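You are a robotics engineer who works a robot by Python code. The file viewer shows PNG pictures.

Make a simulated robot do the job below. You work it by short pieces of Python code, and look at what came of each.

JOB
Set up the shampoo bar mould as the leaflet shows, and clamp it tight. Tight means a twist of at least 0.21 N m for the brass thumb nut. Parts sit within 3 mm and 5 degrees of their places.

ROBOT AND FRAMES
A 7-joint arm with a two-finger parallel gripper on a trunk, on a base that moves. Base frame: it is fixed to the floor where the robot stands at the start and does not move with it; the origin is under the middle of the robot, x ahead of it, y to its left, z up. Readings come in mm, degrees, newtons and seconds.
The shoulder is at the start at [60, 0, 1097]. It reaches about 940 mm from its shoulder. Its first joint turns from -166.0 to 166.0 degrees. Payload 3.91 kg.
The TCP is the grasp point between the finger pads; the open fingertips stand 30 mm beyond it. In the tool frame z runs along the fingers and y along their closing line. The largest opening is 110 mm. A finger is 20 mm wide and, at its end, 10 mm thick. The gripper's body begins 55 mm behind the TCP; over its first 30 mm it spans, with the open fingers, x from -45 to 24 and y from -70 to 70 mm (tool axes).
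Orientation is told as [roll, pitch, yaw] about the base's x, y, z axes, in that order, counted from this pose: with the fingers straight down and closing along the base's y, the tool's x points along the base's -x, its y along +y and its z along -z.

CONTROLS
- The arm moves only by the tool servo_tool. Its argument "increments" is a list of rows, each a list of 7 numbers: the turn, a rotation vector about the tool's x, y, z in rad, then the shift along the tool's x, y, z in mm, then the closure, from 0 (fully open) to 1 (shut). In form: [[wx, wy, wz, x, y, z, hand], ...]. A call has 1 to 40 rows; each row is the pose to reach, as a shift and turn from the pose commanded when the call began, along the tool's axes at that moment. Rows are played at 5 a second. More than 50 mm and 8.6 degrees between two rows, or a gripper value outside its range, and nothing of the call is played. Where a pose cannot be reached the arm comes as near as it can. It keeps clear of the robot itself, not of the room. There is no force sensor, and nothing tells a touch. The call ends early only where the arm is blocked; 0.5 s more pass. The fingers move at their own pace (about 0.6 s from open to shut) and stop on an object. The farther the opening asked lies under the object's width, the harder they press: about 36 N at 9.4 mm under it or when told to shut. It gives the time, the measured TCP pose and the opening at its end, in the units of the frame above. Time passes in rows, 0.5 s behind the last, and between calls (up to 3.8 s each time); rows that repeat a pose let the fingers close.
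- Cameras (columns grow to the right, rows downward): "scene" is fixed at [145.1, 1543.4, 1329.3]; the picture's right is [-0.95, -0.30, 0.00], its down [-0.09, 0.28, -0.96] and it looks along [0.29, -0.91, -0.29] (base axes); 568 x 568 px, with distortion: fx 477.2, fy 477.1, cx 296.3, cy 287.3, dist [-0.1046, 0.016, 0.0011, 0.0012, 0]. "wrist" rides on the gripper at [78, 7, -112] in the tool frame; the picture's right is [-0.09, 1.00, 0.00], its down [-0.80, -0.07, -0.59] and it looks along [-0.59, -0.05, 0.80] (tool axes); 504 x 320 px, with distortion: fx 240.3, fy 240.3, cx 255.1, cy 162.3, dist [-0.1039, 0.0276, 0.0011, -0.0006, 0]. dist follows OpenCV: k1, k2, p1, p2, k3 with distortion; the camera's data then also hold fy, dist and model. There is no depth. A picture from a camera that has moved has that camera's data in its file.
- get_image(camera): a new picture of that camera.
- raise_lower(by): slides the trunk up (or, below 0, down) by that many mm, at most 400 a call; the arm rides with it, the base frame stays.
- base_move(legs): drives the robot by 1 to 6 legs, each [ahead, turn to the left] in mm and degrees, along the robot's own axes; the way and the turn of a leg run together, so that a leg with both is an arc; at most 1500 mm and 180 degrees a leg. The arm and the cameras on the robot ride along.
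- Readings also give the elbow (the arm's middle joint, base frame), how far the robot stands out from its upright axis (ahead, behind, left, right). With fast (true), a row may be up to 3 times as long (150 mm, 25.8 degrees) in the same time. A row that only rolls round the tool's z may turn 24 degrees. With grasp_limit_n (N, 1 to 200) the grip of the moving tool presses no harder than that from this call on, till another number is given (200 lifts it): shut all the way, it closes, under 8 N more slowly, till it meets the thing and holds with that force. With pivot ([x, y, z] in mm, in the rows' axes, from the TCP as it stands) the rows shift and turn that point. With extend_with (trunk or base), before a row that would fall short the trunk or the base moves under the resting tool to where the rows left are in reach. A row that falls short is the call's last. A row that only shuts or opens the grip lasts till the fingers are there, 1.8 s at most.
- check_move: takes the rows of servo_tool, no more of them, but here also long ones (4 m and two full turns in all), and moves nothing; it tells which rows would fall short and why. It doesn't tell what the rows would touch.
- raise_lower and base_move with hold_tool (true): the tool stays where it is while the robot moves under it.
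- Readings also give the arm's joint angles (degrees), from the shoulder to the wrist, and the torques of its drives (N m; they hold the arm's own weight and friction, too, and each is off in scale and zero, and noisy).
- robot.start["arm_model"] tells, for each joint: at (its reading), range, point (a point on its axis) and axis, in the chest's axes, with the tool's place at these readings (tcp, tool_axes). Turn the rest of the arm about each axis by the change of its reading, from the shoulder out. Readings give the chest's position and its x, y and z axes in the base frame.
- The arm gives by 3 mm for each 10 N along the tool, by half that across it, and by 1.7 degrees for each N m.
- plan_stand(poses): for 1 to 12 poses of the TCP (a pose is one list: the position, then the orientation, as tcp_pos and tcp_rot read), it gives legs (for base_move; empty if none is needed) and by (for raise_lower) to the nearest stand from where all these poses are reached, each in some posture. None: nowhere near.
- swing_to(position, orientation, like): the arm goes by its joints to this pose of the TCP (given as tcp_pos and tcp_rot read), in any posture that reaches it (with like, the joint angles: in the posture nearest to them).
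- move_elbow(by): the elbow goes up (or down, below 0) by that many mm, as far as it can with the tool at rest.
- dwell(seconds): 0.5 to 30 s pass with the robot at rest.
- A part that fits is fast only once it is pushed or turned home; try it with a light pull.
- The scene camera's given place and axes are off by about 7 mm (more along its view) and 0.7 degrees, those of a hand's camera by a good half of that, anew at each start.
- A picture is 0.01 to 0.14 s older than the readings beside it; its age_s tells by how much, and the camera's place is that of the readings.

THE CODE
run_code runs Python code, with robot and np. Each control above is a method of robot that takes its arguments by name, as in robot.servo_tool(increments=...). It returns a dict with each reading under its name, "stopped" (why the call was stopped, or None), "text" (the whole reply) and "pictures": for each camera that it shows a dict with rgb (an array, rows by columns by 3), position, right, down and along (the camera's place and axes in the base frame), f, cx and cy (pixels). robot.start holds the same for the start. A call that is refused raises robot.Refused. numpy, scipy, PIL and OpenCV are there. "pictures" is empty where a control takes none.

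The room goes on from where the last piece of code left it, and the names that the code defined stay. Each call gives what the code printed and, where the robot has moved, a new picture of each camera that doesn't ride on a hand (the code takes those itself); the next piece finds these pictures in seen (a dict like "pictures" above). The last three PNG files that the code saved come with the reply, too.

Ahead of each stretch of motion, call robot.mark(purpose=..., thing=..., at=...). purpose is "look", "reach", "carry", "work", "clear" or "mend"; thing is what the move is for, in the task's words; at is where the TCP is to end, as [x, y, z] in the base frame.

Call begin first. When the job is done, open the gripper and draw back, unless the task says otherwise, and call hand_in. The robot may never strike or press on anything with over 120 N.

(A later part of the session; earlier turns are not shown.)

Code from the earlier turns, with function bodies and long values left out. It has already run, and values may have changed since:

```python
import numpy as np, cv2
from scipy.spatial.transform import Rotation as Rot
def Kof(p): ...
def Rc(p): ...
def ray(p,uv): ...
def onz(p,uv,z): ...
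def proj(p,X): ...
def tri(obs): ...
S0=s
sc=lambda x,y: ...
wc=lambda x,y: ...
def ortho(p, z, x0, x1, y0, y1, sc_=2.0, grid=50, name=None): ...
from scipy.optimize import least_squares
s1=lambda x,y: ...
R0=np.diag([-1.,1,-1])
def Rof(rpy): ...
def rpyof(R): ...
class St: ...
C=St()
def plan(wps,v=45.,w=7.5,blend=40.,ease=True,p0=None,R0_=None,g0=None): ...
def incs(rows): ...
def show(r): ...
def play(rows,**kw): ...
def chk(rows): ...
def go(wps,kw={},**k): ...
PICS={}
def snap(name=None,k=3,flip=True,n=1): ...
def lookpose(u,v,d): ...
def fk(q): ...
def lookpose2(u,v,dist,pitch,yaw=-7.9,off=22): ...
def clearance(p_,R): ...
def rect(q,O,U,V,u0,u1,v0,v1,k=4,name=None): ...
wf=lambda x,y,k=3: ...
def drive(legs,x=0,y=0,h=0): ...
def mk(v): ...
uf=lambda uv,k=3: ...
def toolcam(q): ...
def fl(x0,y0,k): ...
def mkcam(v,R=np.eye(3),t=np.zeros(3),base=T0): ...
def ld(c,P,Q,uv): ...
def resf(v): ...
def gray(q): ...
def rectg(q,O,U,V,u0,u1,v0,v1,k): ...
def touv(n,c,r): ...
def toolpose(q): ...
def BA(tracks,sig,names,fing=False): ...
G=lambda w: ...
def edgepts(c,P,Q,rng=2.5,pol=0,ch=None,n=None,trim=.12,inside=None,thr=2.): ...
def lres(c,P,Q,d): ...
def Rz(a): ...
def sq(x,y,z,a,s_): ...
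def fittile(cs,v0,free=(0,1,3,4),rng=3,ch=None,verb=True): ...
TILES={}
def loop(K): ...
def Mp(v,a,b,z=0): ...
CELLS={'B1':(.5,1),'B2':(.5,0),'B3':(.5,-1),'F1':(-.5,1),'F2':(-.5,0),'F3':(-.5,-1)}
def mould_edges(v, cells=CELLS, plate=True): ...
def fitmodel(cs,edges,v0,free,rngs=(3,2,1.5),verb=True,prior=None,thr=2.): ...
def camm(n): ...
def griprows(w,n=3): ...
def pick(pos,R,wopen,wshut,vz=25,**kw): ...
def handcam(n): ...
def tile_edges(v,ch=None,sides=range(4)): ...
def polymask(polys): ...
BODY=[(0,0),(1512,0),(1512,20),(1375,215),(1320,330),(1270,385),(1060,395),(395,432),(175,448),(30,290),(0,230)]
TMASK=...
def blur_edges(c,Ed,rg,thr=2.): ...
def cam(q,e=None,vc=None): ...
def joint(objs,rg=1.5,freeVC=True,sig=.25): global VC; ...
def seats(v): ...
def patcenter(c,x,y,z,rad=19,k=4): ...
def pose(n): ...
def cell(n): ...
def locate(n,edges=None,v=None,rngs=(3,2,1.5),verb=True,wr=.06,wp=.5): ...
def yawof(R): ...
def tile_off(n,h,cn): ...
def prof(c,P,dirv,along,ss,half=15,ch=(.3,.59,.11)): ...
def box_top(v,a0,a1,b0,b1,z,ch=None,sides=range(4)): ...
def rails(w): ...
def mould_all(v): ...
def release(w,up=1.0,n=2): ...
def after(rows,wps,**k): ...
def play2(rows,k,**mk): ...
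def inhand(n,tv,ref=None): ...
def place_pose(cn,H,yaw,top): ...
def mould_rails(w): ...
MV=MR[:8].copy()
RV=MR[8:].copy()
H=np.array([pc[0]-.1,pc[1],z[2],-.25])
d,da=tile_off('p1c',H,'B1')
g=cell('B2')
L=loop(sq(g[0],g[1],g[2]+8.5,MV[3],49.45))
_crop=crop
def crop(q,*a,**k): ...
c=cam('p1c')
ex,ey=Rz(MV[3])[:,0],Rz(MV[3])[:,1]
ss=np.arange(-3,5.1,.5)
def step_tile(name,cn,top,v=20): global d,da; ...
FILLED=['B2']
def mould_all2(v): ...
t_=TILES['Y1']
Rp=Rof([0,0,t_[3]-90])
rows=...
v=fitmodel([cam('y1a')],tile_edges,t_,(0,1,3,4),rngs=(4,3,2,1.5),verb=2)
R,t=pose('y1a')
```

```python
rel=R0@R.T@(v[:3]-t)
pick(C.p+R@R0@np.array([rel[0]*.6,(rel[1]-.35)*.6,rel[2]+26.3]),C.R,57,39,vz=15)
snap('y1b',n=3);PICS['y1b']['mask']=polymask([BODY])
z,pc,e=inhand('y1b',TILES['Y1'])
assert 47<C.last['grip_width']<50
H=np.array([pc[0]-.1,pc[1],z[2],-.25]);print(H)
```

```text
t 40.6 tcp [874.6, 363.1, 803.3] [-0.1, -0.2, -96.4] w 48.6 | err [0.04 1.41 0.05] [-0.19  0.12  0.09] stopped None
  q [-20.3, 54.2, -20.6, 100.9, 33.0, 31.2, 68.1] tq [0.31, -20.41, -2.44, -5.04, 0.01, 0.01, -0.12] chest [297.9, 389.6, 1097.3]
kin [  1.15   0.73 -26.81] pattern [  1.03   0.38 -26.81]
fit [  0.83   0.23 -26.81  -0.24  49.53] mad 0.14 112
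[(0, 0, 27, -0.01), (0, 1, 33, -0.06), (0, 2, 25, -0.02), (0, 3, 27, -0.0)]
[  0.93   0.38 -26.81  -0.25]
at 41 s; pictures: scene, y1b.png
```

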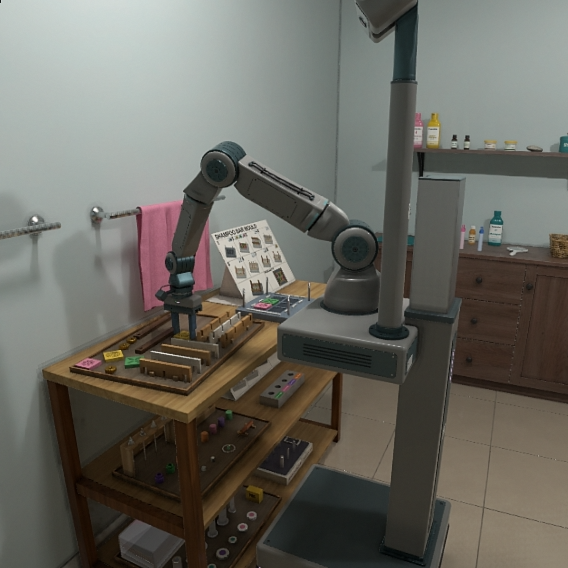

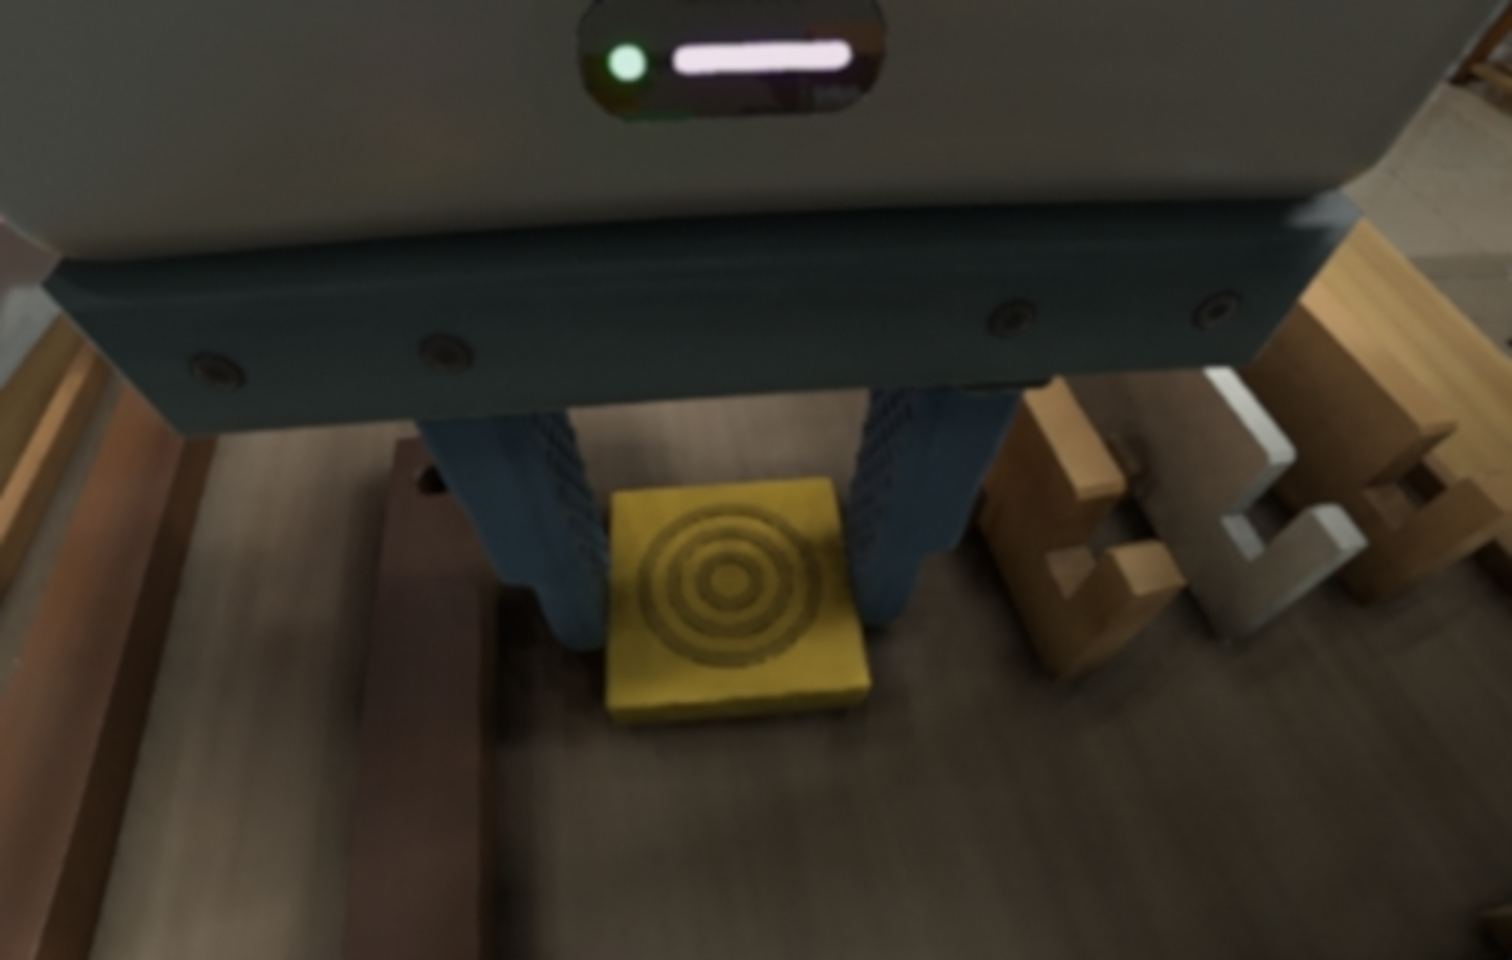

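```python
def seat_tile(pre,cn):
    global d,da
    snap(pre+'c',n=3);PICS[pre+'c']['mask']=TMASK
    locate(pre+'c',mould_all2);print(patcenter(handcam(pre+'c'),H[0],H[1],H[2]));d,da=tile_off(pre+'c',H,cn)
    for k in 'de':
        if np.abs(Rz(-MV[3])@d)[:2].max()<.75: break
        d[:2]*=.8;da*=.6;step_tile(pre+k,cn,11.3)
    if np.abs(Rz(-MV[3])@d)[:2].max()<.75:
        d[:2]*=.6;da*=.5;step_tile(pre+'f',cn,7.3,4)
p_,R=place_pose('B3',H,MV[3]-90,13);p_+=[-.3,-.7,0];print(p_)
robot.mark(purpose='carry',thing='yellow pattern tile',at=(p_-[0,0,5]).tolist())
go([(C.p+[0,0,30],None,None,25),(C.p+[-10,-25,100],None,None),([745,90,908],R,None),([p_[0]+3,p_[1]+25,895],R,None),(p_+[0,0,40],R,None),(p_,R,None,20)])
seat_tile('y1','B3')
```

```text
[721.52 -59.7  820.76]
t 44.5 tcp [721.6, -60.0, 821.1] [-0.2, -0.2, -96.4] w 48.6 | err [ 0.08 -0.3   0.34] [-0.18  0.22  0.22] stopped None
  q [28.5, 57.4, -22.4, 88.3, 29.4, 40.2, 24.9] tq [0.97, -22.22, -2.8, -6.12, 0.03, -0.11, -0.14] chest [297.9, 389.5, 1096.8]
y1c e [-0.84  0.15 -0.64  0.03  0.01  0.16] sd [0.06 0.06 0.08] edges 23 cost 24.9 | true-cmd [-1.02  0.95  0.14] [-0.14  0.22  0.38]
[  0.99   0.32 -26.81]
tile - seat (mould axes) [-1.43  0.01] top above rim 13.14 yaw 0.38
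t 45.2 tcp [724.5, -59.0, 820.7] [-0.2, -0.2, -96.9] w 48.6 | err [1.84 0.84 1.78] [-0.17  0.22 -0.05] stopped None
  q [28.3, 57.6, -22.5, 88.1, 29.6, 40.3, 25.6] tq [0.61, -22.49, -2.98, -5.6, -0.12, -0.06, -0.08] chest [297.9, 389.4, 1096.8]
y1d e [-1.74 -0.17 -1.42  0.02  0.03  0.17] sd [0.06 0.06 0.08] edges 22 cost 28.8 | true-cmd [-0.2   1.5   0.56] [-0.16  0.23  0.09]
in hand [  1.     0.31 -26.81]
tile - seat (mould axes) [0.46 0.63] top above rim 11.72 yaw -0.14
t 46.1 tcp [722.1, -60.4, 815.4] [-0.1, -0.2, -96.9] w 48.6 | err [-0.24 -0.21  0.9 ] [-0.19  0.12 -0.12] stopped None
  q [28.6, 58.0, -22.2, 88.0, 29.7, 39.8, 25.3] tq [0.89, -21.93, -3.67, -6.06, -0.21, 0.18, -0.02] chest [297.9, 389.3, 1096.8]
y1f e [-0.23  0.68 -0.92  0.04  0.    0.19] sd [0.06 0.06 0.08] edges 22 cost 25.6 | true-cmd [-0.81  1.15  1.04] [-0.18  0.14  0.03]
in hand [  1.     0.33 -26.81]
tile - seat (mould axes) [-0.35 -0.17] top above rim 7.78 yaw -0.13
at 46 s; pictures: scene, y1c.png, y1d.png, y1f.png
```

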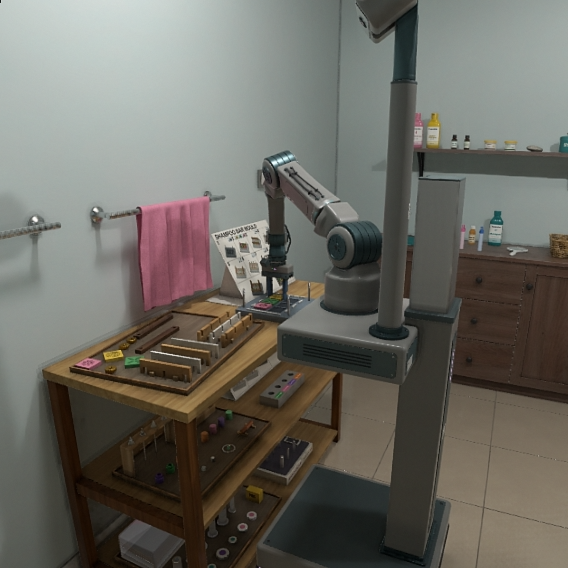

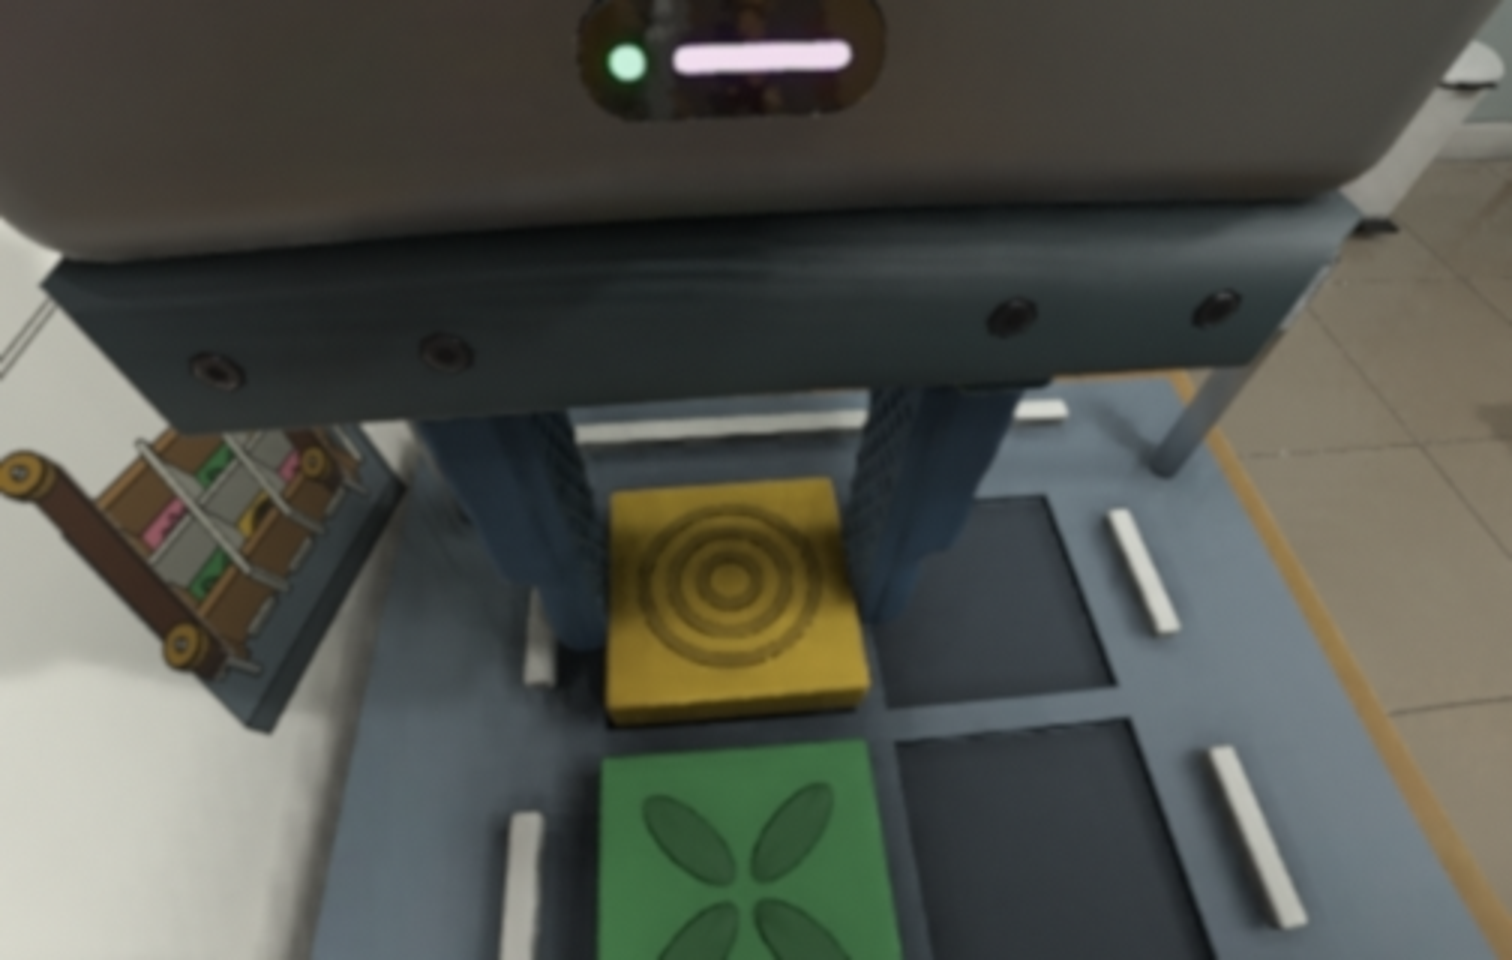

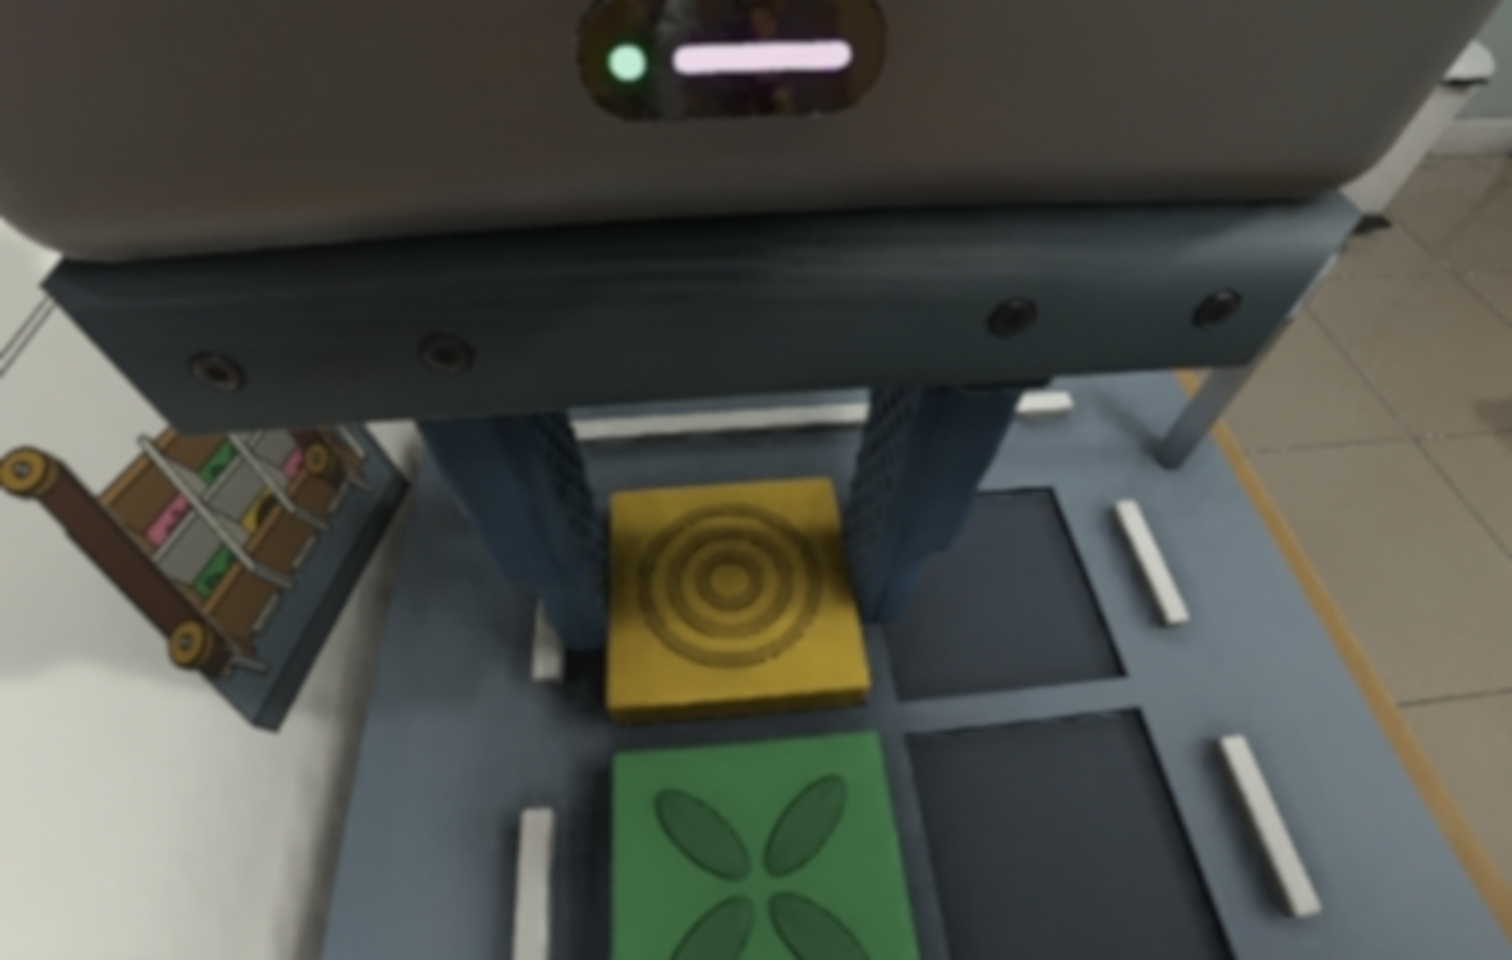

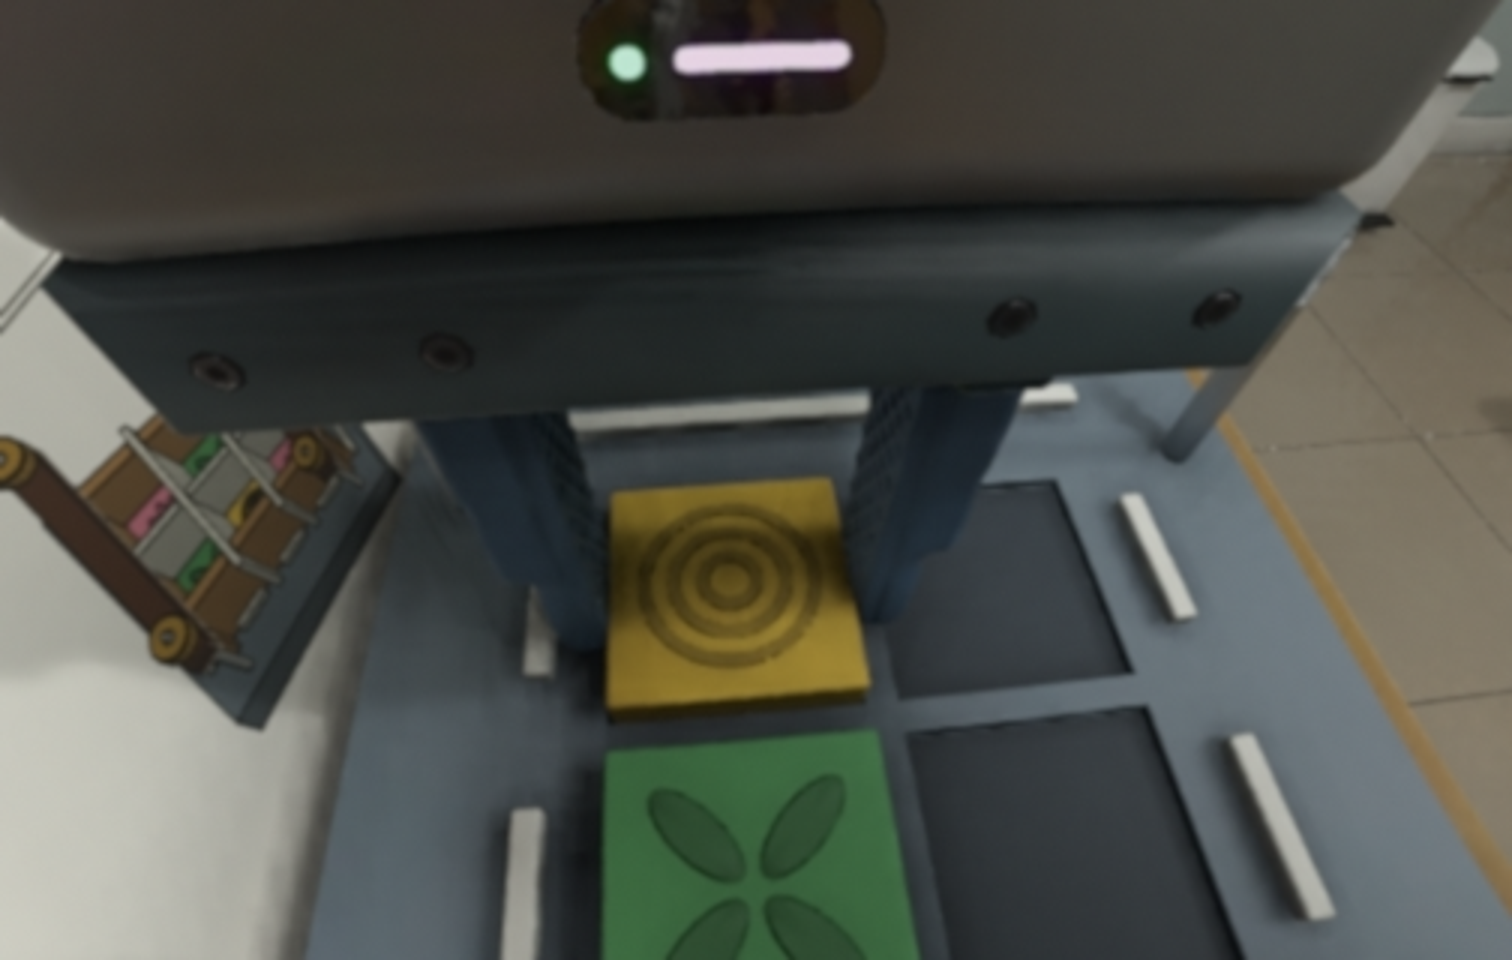

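```python
cT=cam('T0')
for n in('G2','Y2','P2'): TILES[n]=fittile([cT],[TILES[n][0],TILES[n][1],776,TILES[n][3],49.5])
pts=[(TILES['P2'][:3],sc(292,812)),(TILES['Y2'][:3],sc(417,771)),(TILES['G1'][:3],sc(824,595)),(TILES['Y1'][:3],sc(773,670)),
     (Mp(MV,-MV[6],MV[7]),s1(903,1075)),(Mp(MV,-MV[6],-MV[7]),s1(1168,893)),(Mp(MV,MV[6],MV[7]),s1(358,1000))]
def scam(v,base=None):
    c=dict(base or S0);Rr=Rc(S0)@Rot.from_rotvec(np.radians(v[3:6])).as_matrix();c['position']=S0['position']+v[:3];c['right'],c['down'],c['along']=Rr.T;return c
o=least_squares(lambda v:np.r_[np.concatenate([(proj(scam(v),P)[0]-uv)/.4 for P,uv in pts]),v/[10,15,10,.7,.7,.7]],np.zeros(6));print(o.x,o.fun);SV=o.x
cs=scam(SV)
print(onz(cs,[sc(552,797),sc(805,835),sc(603,757),sc(853,797),sc(658,722),sc(897,757),sc(707,690),sc(943,722)],806))
ortho(cs,806,650,1080,120,700,2.6,50,'o.png');
```

```text
tile [907.32 572.47 776.    33.58  49.53] rms 0.03 53
tile [986.23 561.19 776.    45.24  50.02] rms 0.06 48
tile [1015.09  629.62  776.     -2.24   49.45] rms 0.07 47
[ -3.16  11.55 -13.84   1.11   0.16  -0.35] [ 0.2   0.16 -0.01  0.02 -0.27 -0.77  0.58  0.77 -0.8   1.93  0.75 -1.06 -0.44 -1.15 -0.32  0.77 -1.38  1.58  0.23 -0.5 ]
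[[852.17 619.84 806.  ]
 [707.07 616.03 806.  ]
 [856.65 567.37 806.  ]
 [706.22 568.33 806.  ]
 [855.45 516.12 806.  ]
 [708.55 515.48 806.  ]
 [855.   466.28 806.  ]
 [706.85 464.39 806.  ]]
at 46 s; pictures: o.png
```

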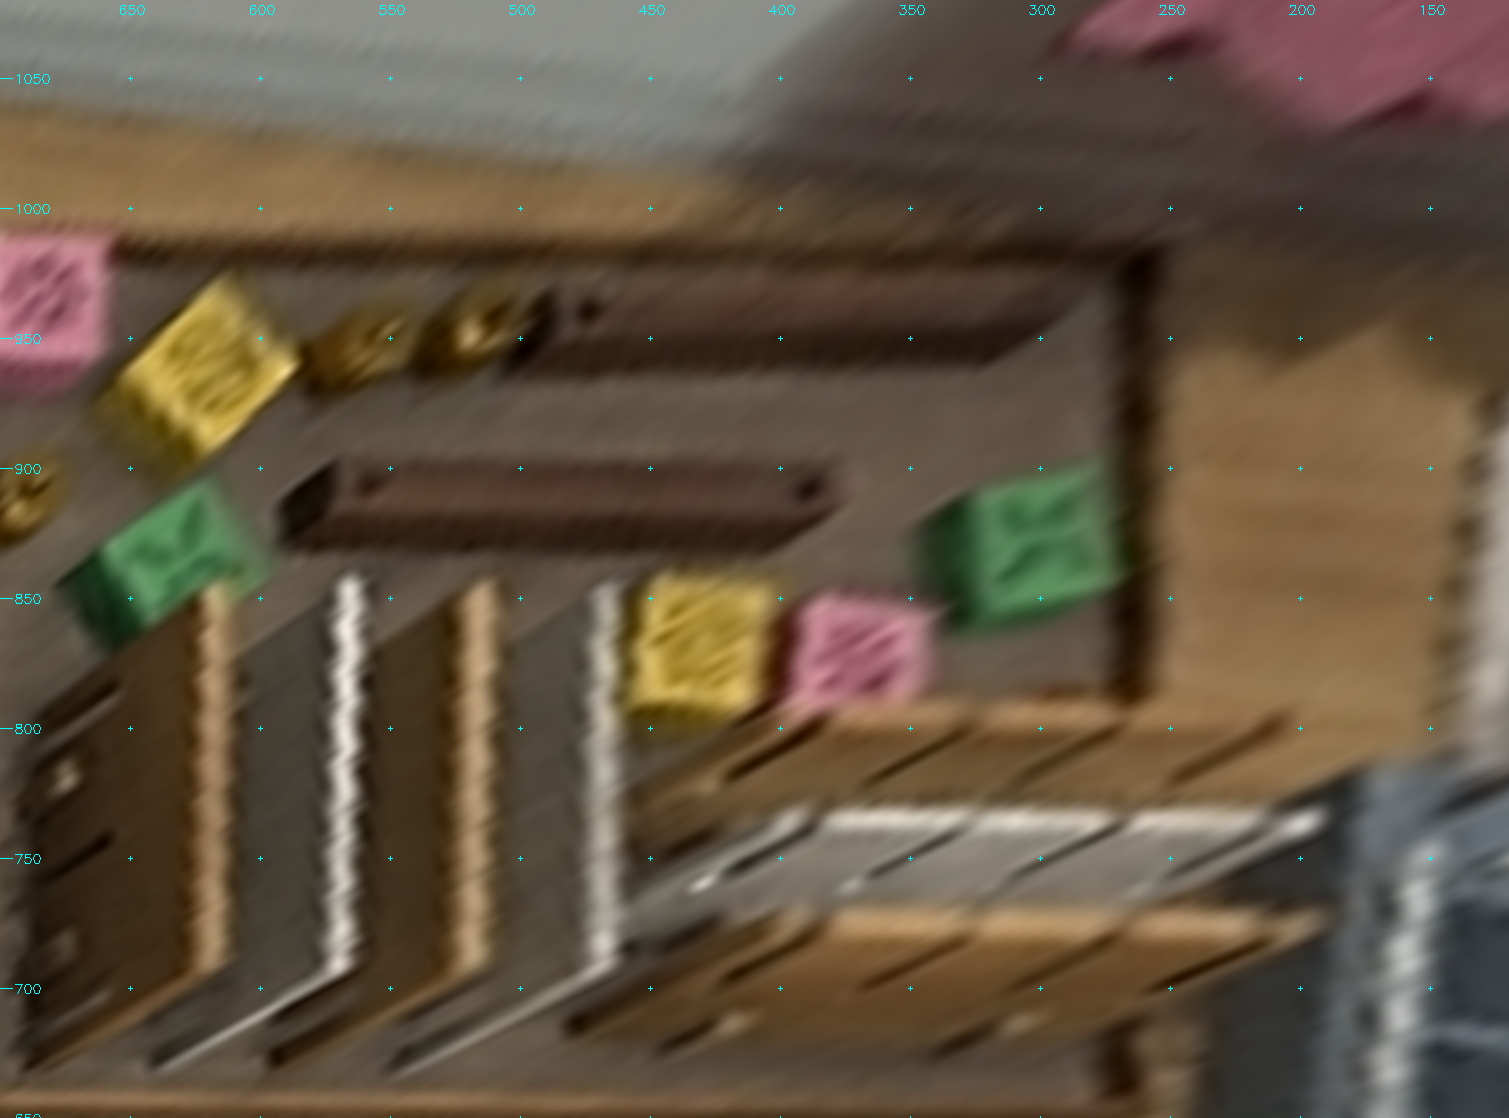

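```python
FILLED.append('B3')
t_=TILES['G2'];Rp=Rof([0,0,t_[3]-90])
robot.mark(purpose='clear',thing='yellow pattern tile',at=(C.p+[0,0,80]).tolist())
rows=after(release(54,1.5),[(C.p+[0,0,25],None,None,25),(C.p+[0,15,88],None,None),([750,130,905],None,G(58)),([895,530,880],Rp,G(60)),([t_[0],t_[1],852],Rp,G(60)),([t_[0],t_[1],825],Rp,G(60),25)])
robot.mark(purpose='reach',thing='green pattern tile',at=[t_[0],t_[1],801])
play(rows)
def hover_fit(n,t_):
    snap(n,n=3);PICS[n]['mask']=polymask([BODY])
    v=fitmodel([cam(n)],tile_edges,t_,(0,1,3,4),rngs=(4,3,2,1.5),verb=2)
    R,t=pose(n);rel=R0@R.T@(v[:3]-t);da=(v[3]-yawof(R)+45)%90-45;print('rel',rel,da);return v,rel,da,R
v,rel,da,R=hover_fit('g2a',t_)
```

```text
t 51.0 tcp [908.1, 572.2, 826.5] [-0.1, 0.0, -56.2] w 59.4 | err [ 0.78 -0.27  1.5 ] [-0.06  0.08  0.22] stopped None
  q [-36.7, 56.5, -16.0, 86.3, 20.8, 40.3, 60.6] tq [0.83, -22.78, -2.26, -6.29, -0.03, -0.07, -0.11] chest [298.0, 389.7, 1097.4]
fit [907.43 572.34 776.    33.4   49.69] mad 0.11 99
[(0, 0, 29, 0.0), (0, 1, 21, 0.05), (0, 2, 24, -0.0), (0, 3, 25, -0.0)]
rel [  0.52   0.34 -50.96] -0.36387266258049067
at 51 s; pictures: scene, g2a.png
```

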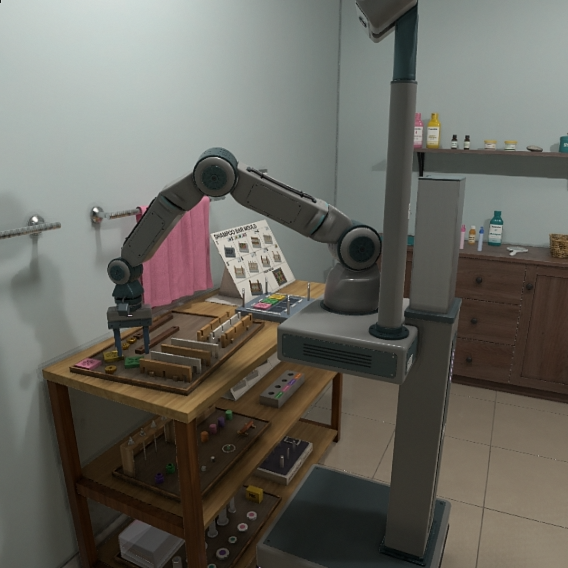

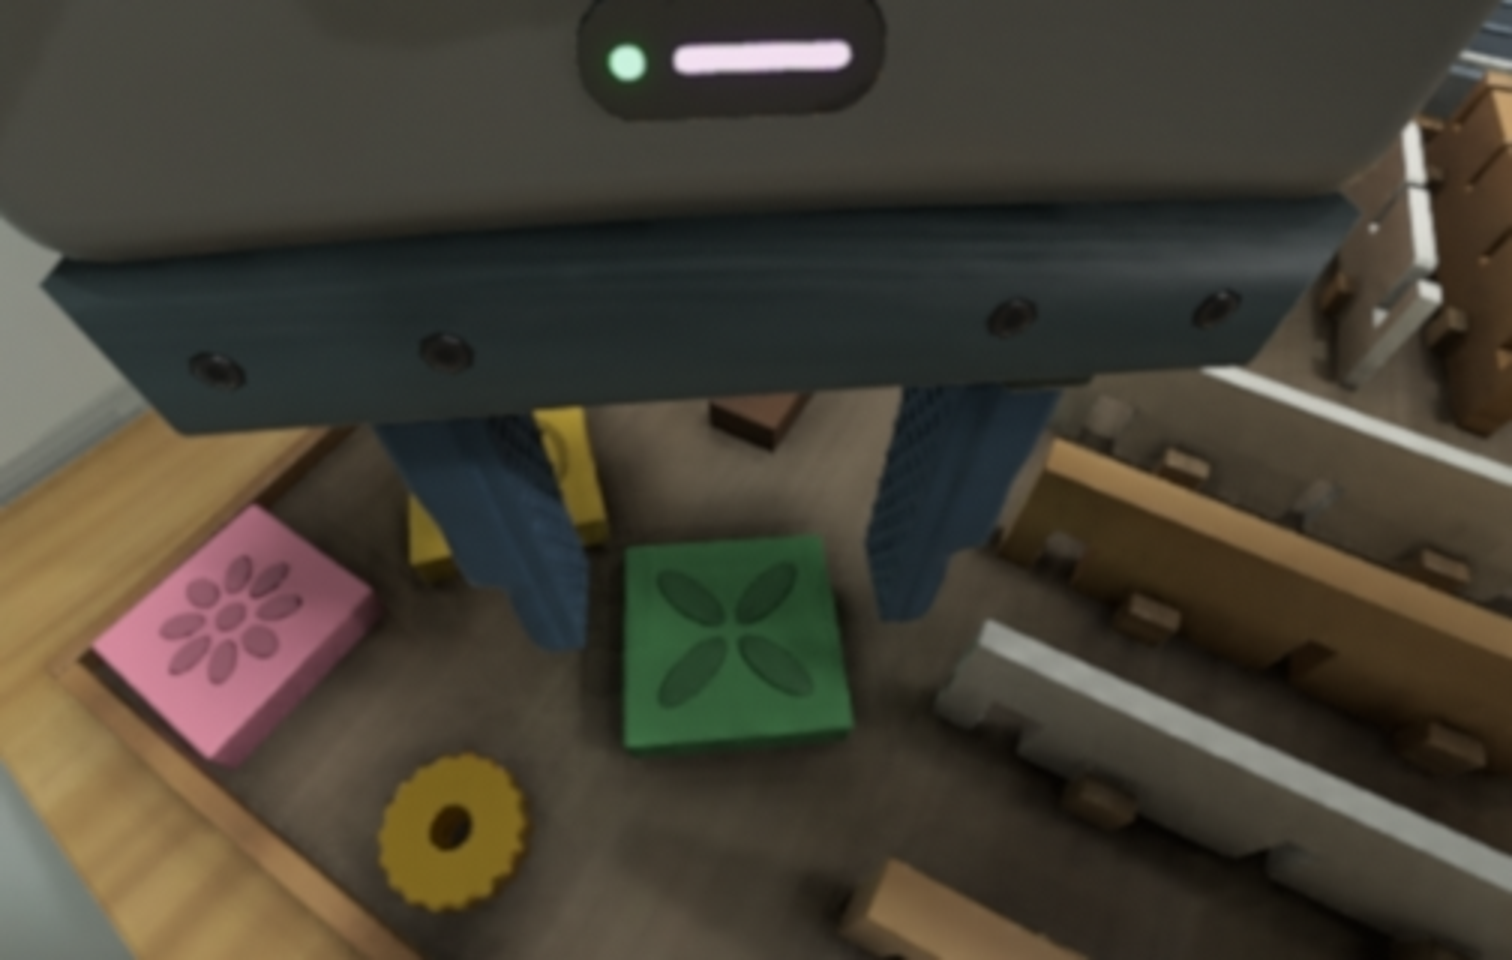

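```python
TILES['G2']=v
pick(C.p+R@R0@np.array([rel[0]*.6,(rel[1]-.35)*.6,rel[2]+25.3]),C.R,58,39,vz=15)
snap('g2b',n=3);PICS['g2b']['mask']=polymask([BODY])
z,pc,e=inhand('g2b',TILES['G2'])
assert 47<C.last['grip_width']<50
H=np.array([pc[0]-.15,pc[1],z[2],-.25]);print(H)
TILES['P2']=fitmodel([cam('g2a'),cam('g2b'),cam('T0')],tile_edges,TILES['P2'],range(5),verb=2)
crop('g2a',0,380,560,960,7,'c.png',loop(sq(*TILES['P2'])),gam=.7);
```

```text
t 52.8 tcp [907.6, 573.5, 799.2] [-0.2, 0.0, -56.2] w 48.5 | err [ 0.14  1.32 -0.14] [-0.11  0.17  0.22] stopped None
  q [-36.2, 59.6, -15.2, 85.1, 21.3, 38.4, 60.4] tq [0.58, -22.41, -1.83, -5.73, -0.08, 0.03, -0.01] chest [297.9, 389.7, 1097.4]
kin [  0.73   0.23 -23.91] pattern [  0.64   0.4  -23.91]
fit [  0.42   0.16 -23.91  -0.54  49.63] mad 0.23 100
[(0, 0, 24, -0.24), (0, 1, 34, 0.03), (0, 2, 16, -0.07), (0, 3, 26, 0.03)]
[  0.49   0.4  -23.91  -0.25]
fit [1016.26  630.05  775.5    -2.59   49.95] mad 0.08 248
[(0, 0, 20, 0.0), (0, 1, 30, -0.18), (0, 2, 18, 0.07), (0, 3, 27, 0.06), (1, 0, 22, -0.03), (1, 1, 34, 0.15), (1, 2, 19, -0.09), (1, 3, 31, 0.02), (2, 0, 12, -0.06), (2, 1, 12, 0.29), (2, 2, 12, -0.05), (2, 3, 11, -0.52)]
at 53 s; pictures: scene, g2b.png, c.png
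```

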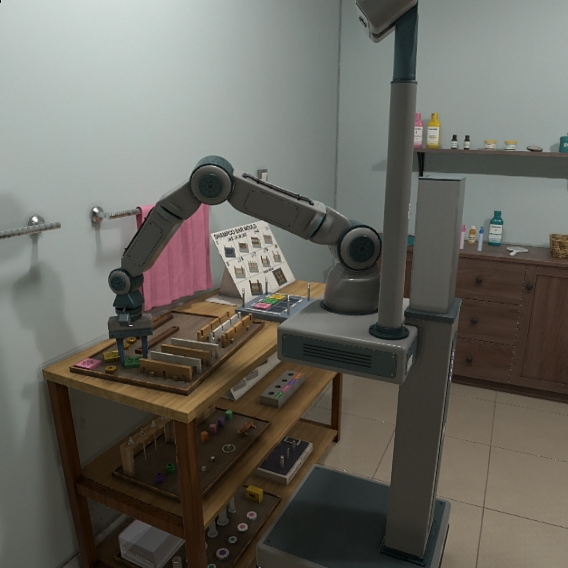

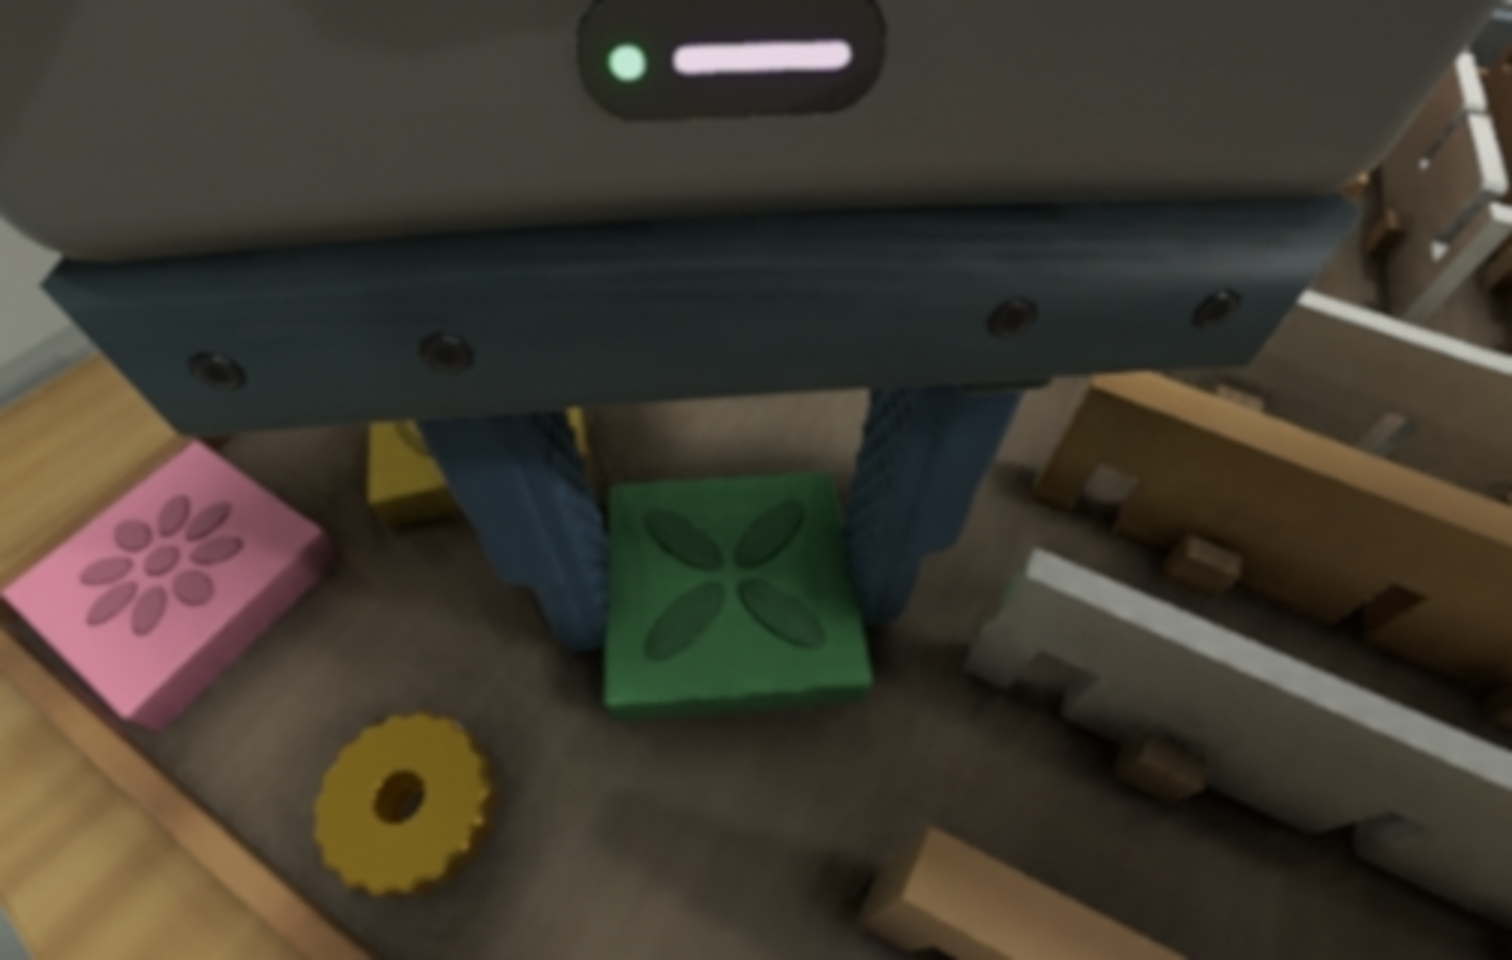

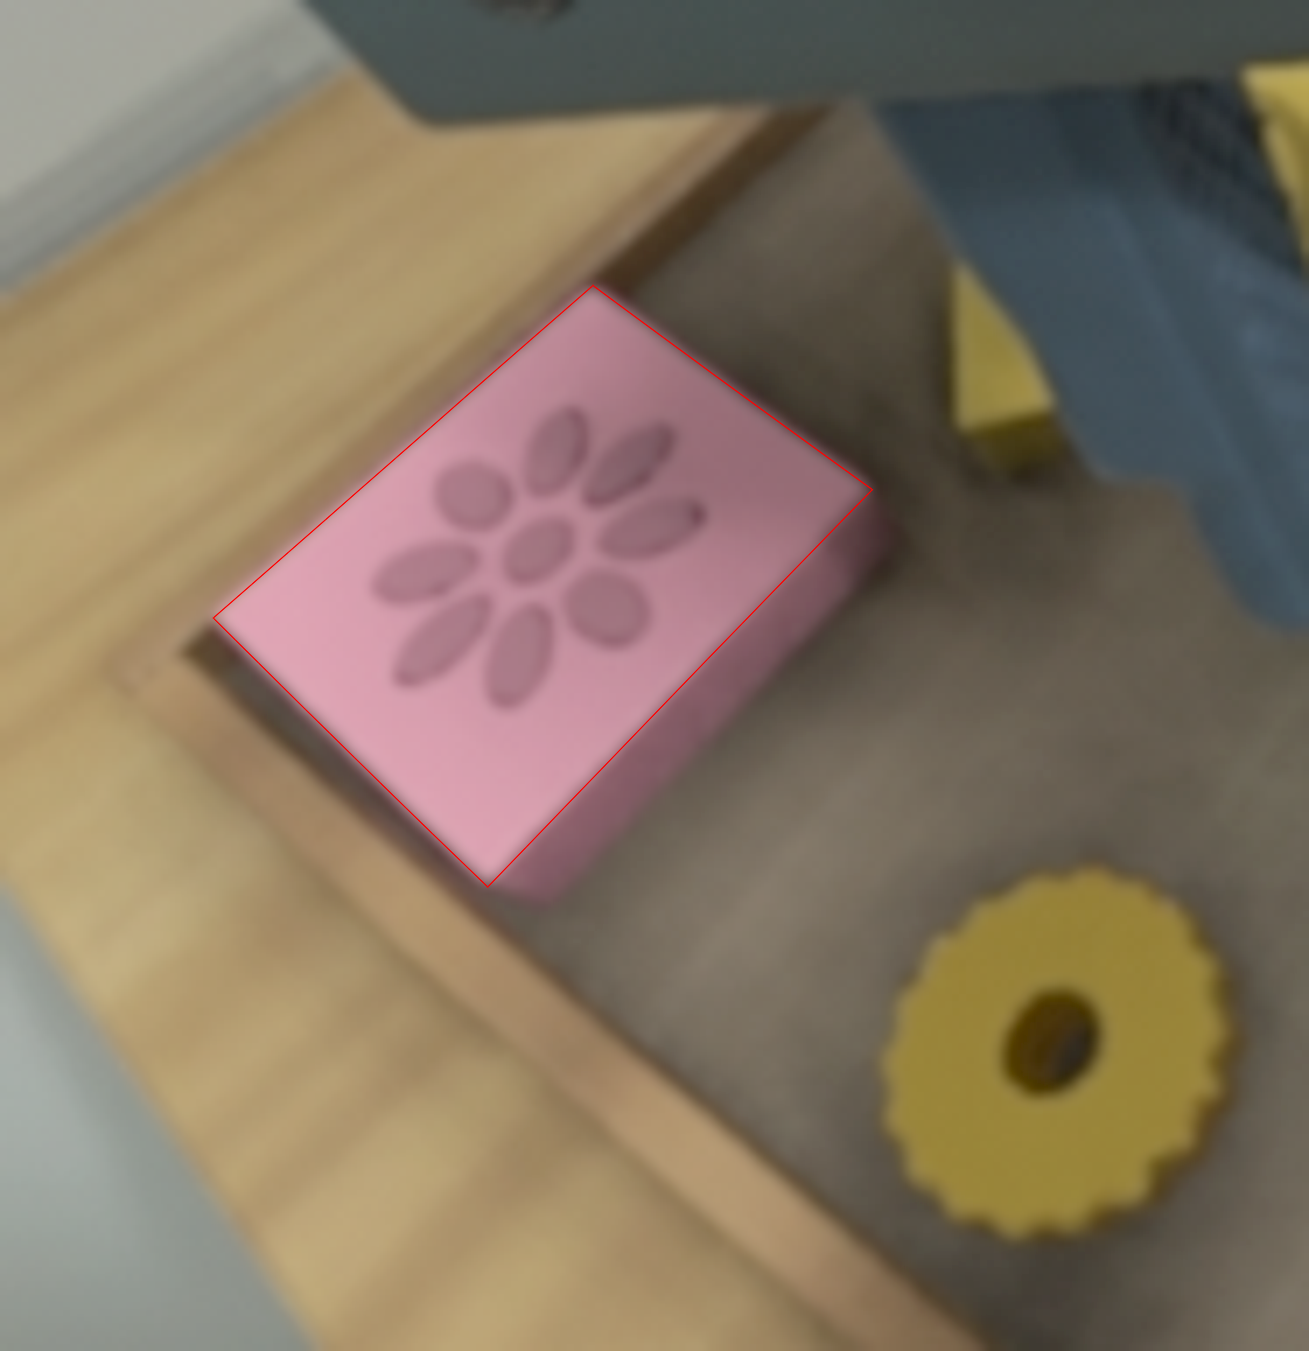

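```python
p_,R=place_pose('F1',H,MV[3],13);print(p_)
robot.mark(purpose='carry',thing='green pattern tile',at=(p_-[0,0,5]).tolist())
go([(C.p+[0,0,35],None,None,25),(C.p+[-8,-15,85],None,None),([715,170,905],R,None),([p_[0]+3,p_[1]+10,890],R,None),(p_+[0,0,40],R,None),(p_,R,None,20)])
seat_tile('g2','F1')
```

```text
[678.56  59.87 817.86]
t 57.1 tcp [676.7, 60.6, 817.2] [0.1, -0.2, -6.8] w 48.5 | err [-1.86  0.73 -0.66] [ 0.08 -0.21 -0.18] stopped None
  q [36.6, 45.1, -1.9, 114.6, 4.2, 20.3, -42.3] tq [0.39, -18.7, -0.03, -4.16, -0.12, 0.06, -0.01] chest [297.8, 389.5, 1096.9]
g2c e [-2.41  1.64 -0.09  0.03  0.03 -0.02] sd [0.06 0.05 0.08] edges 26 cost 34.6 | true-cmd [-4.51  2.44 -0.23] [ 0.09 -0.09 -0.16]
[  0.77   0.34 -23.91]
tile - seat (mould axes) [-4.74  1.92] top above rim 12.77 yaw -0.16
t 57.9 tcp [681.3, 59.9, 817.8] [0.1, -0.2, -6.8] w 48.5 | err [-0.84  2.01  1.41] [ 0.08 -0.21 -0.27] stopped None
  q [36.3, 45.5, -1.9, 113.7, 4.2, 20.9, -42.0] tq [0.86, -18.25, -0.17, -4.98, -0.08, 0.04, -0.11] chest [297.9, 389.5, 1096.9]
g2d e [ 0.62  0.29 -0.3   0.02  0.01 -0.04] sd [0.11 0.07 0.09] edges 13 cost 20.5 | true-cmd [0.03 1.96 1.01] [ 0.08 -0.16 -0.3 ]
in hand [  0.79   0.33 -23.91]
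tile - seat (mould axes) [3.64 0.45] top above rim 12.54 yaw -0.21
t 58.5 tcp [679.7, 58.2, 816.1] [0.1, -0.2, -6.8] w 48.5 | err [0.5  0.32 0.95] [ 0.08 -0.21 -0.4 ] stopped None
  q [36.6, 45.6, -1.9, 113.8, 4.2, 20.6, -42.3] tq [0.42, -18.21, -0.13, -4.43, -0.11, -0.07, -0.04] chest [297.8, 389.5, 1096.9]
g2e e [-0.15  0.32 -0.43  0.02  0.02 -0.02] sd [0.08 0.06 0.09] edges 14 cost 20.5 | true-cmd [0.43 1.09 0.5 ] [ 0.08 -0.13 -0.34]
in hand [  0.79   0.34 -23.91]
tile - seat (mould axes) [ 1.22 -0.72] top above rim 10.79 yaw -0.12
at 58 s; pictures: scene, g2c.png, g2d.png, g2e.png
```

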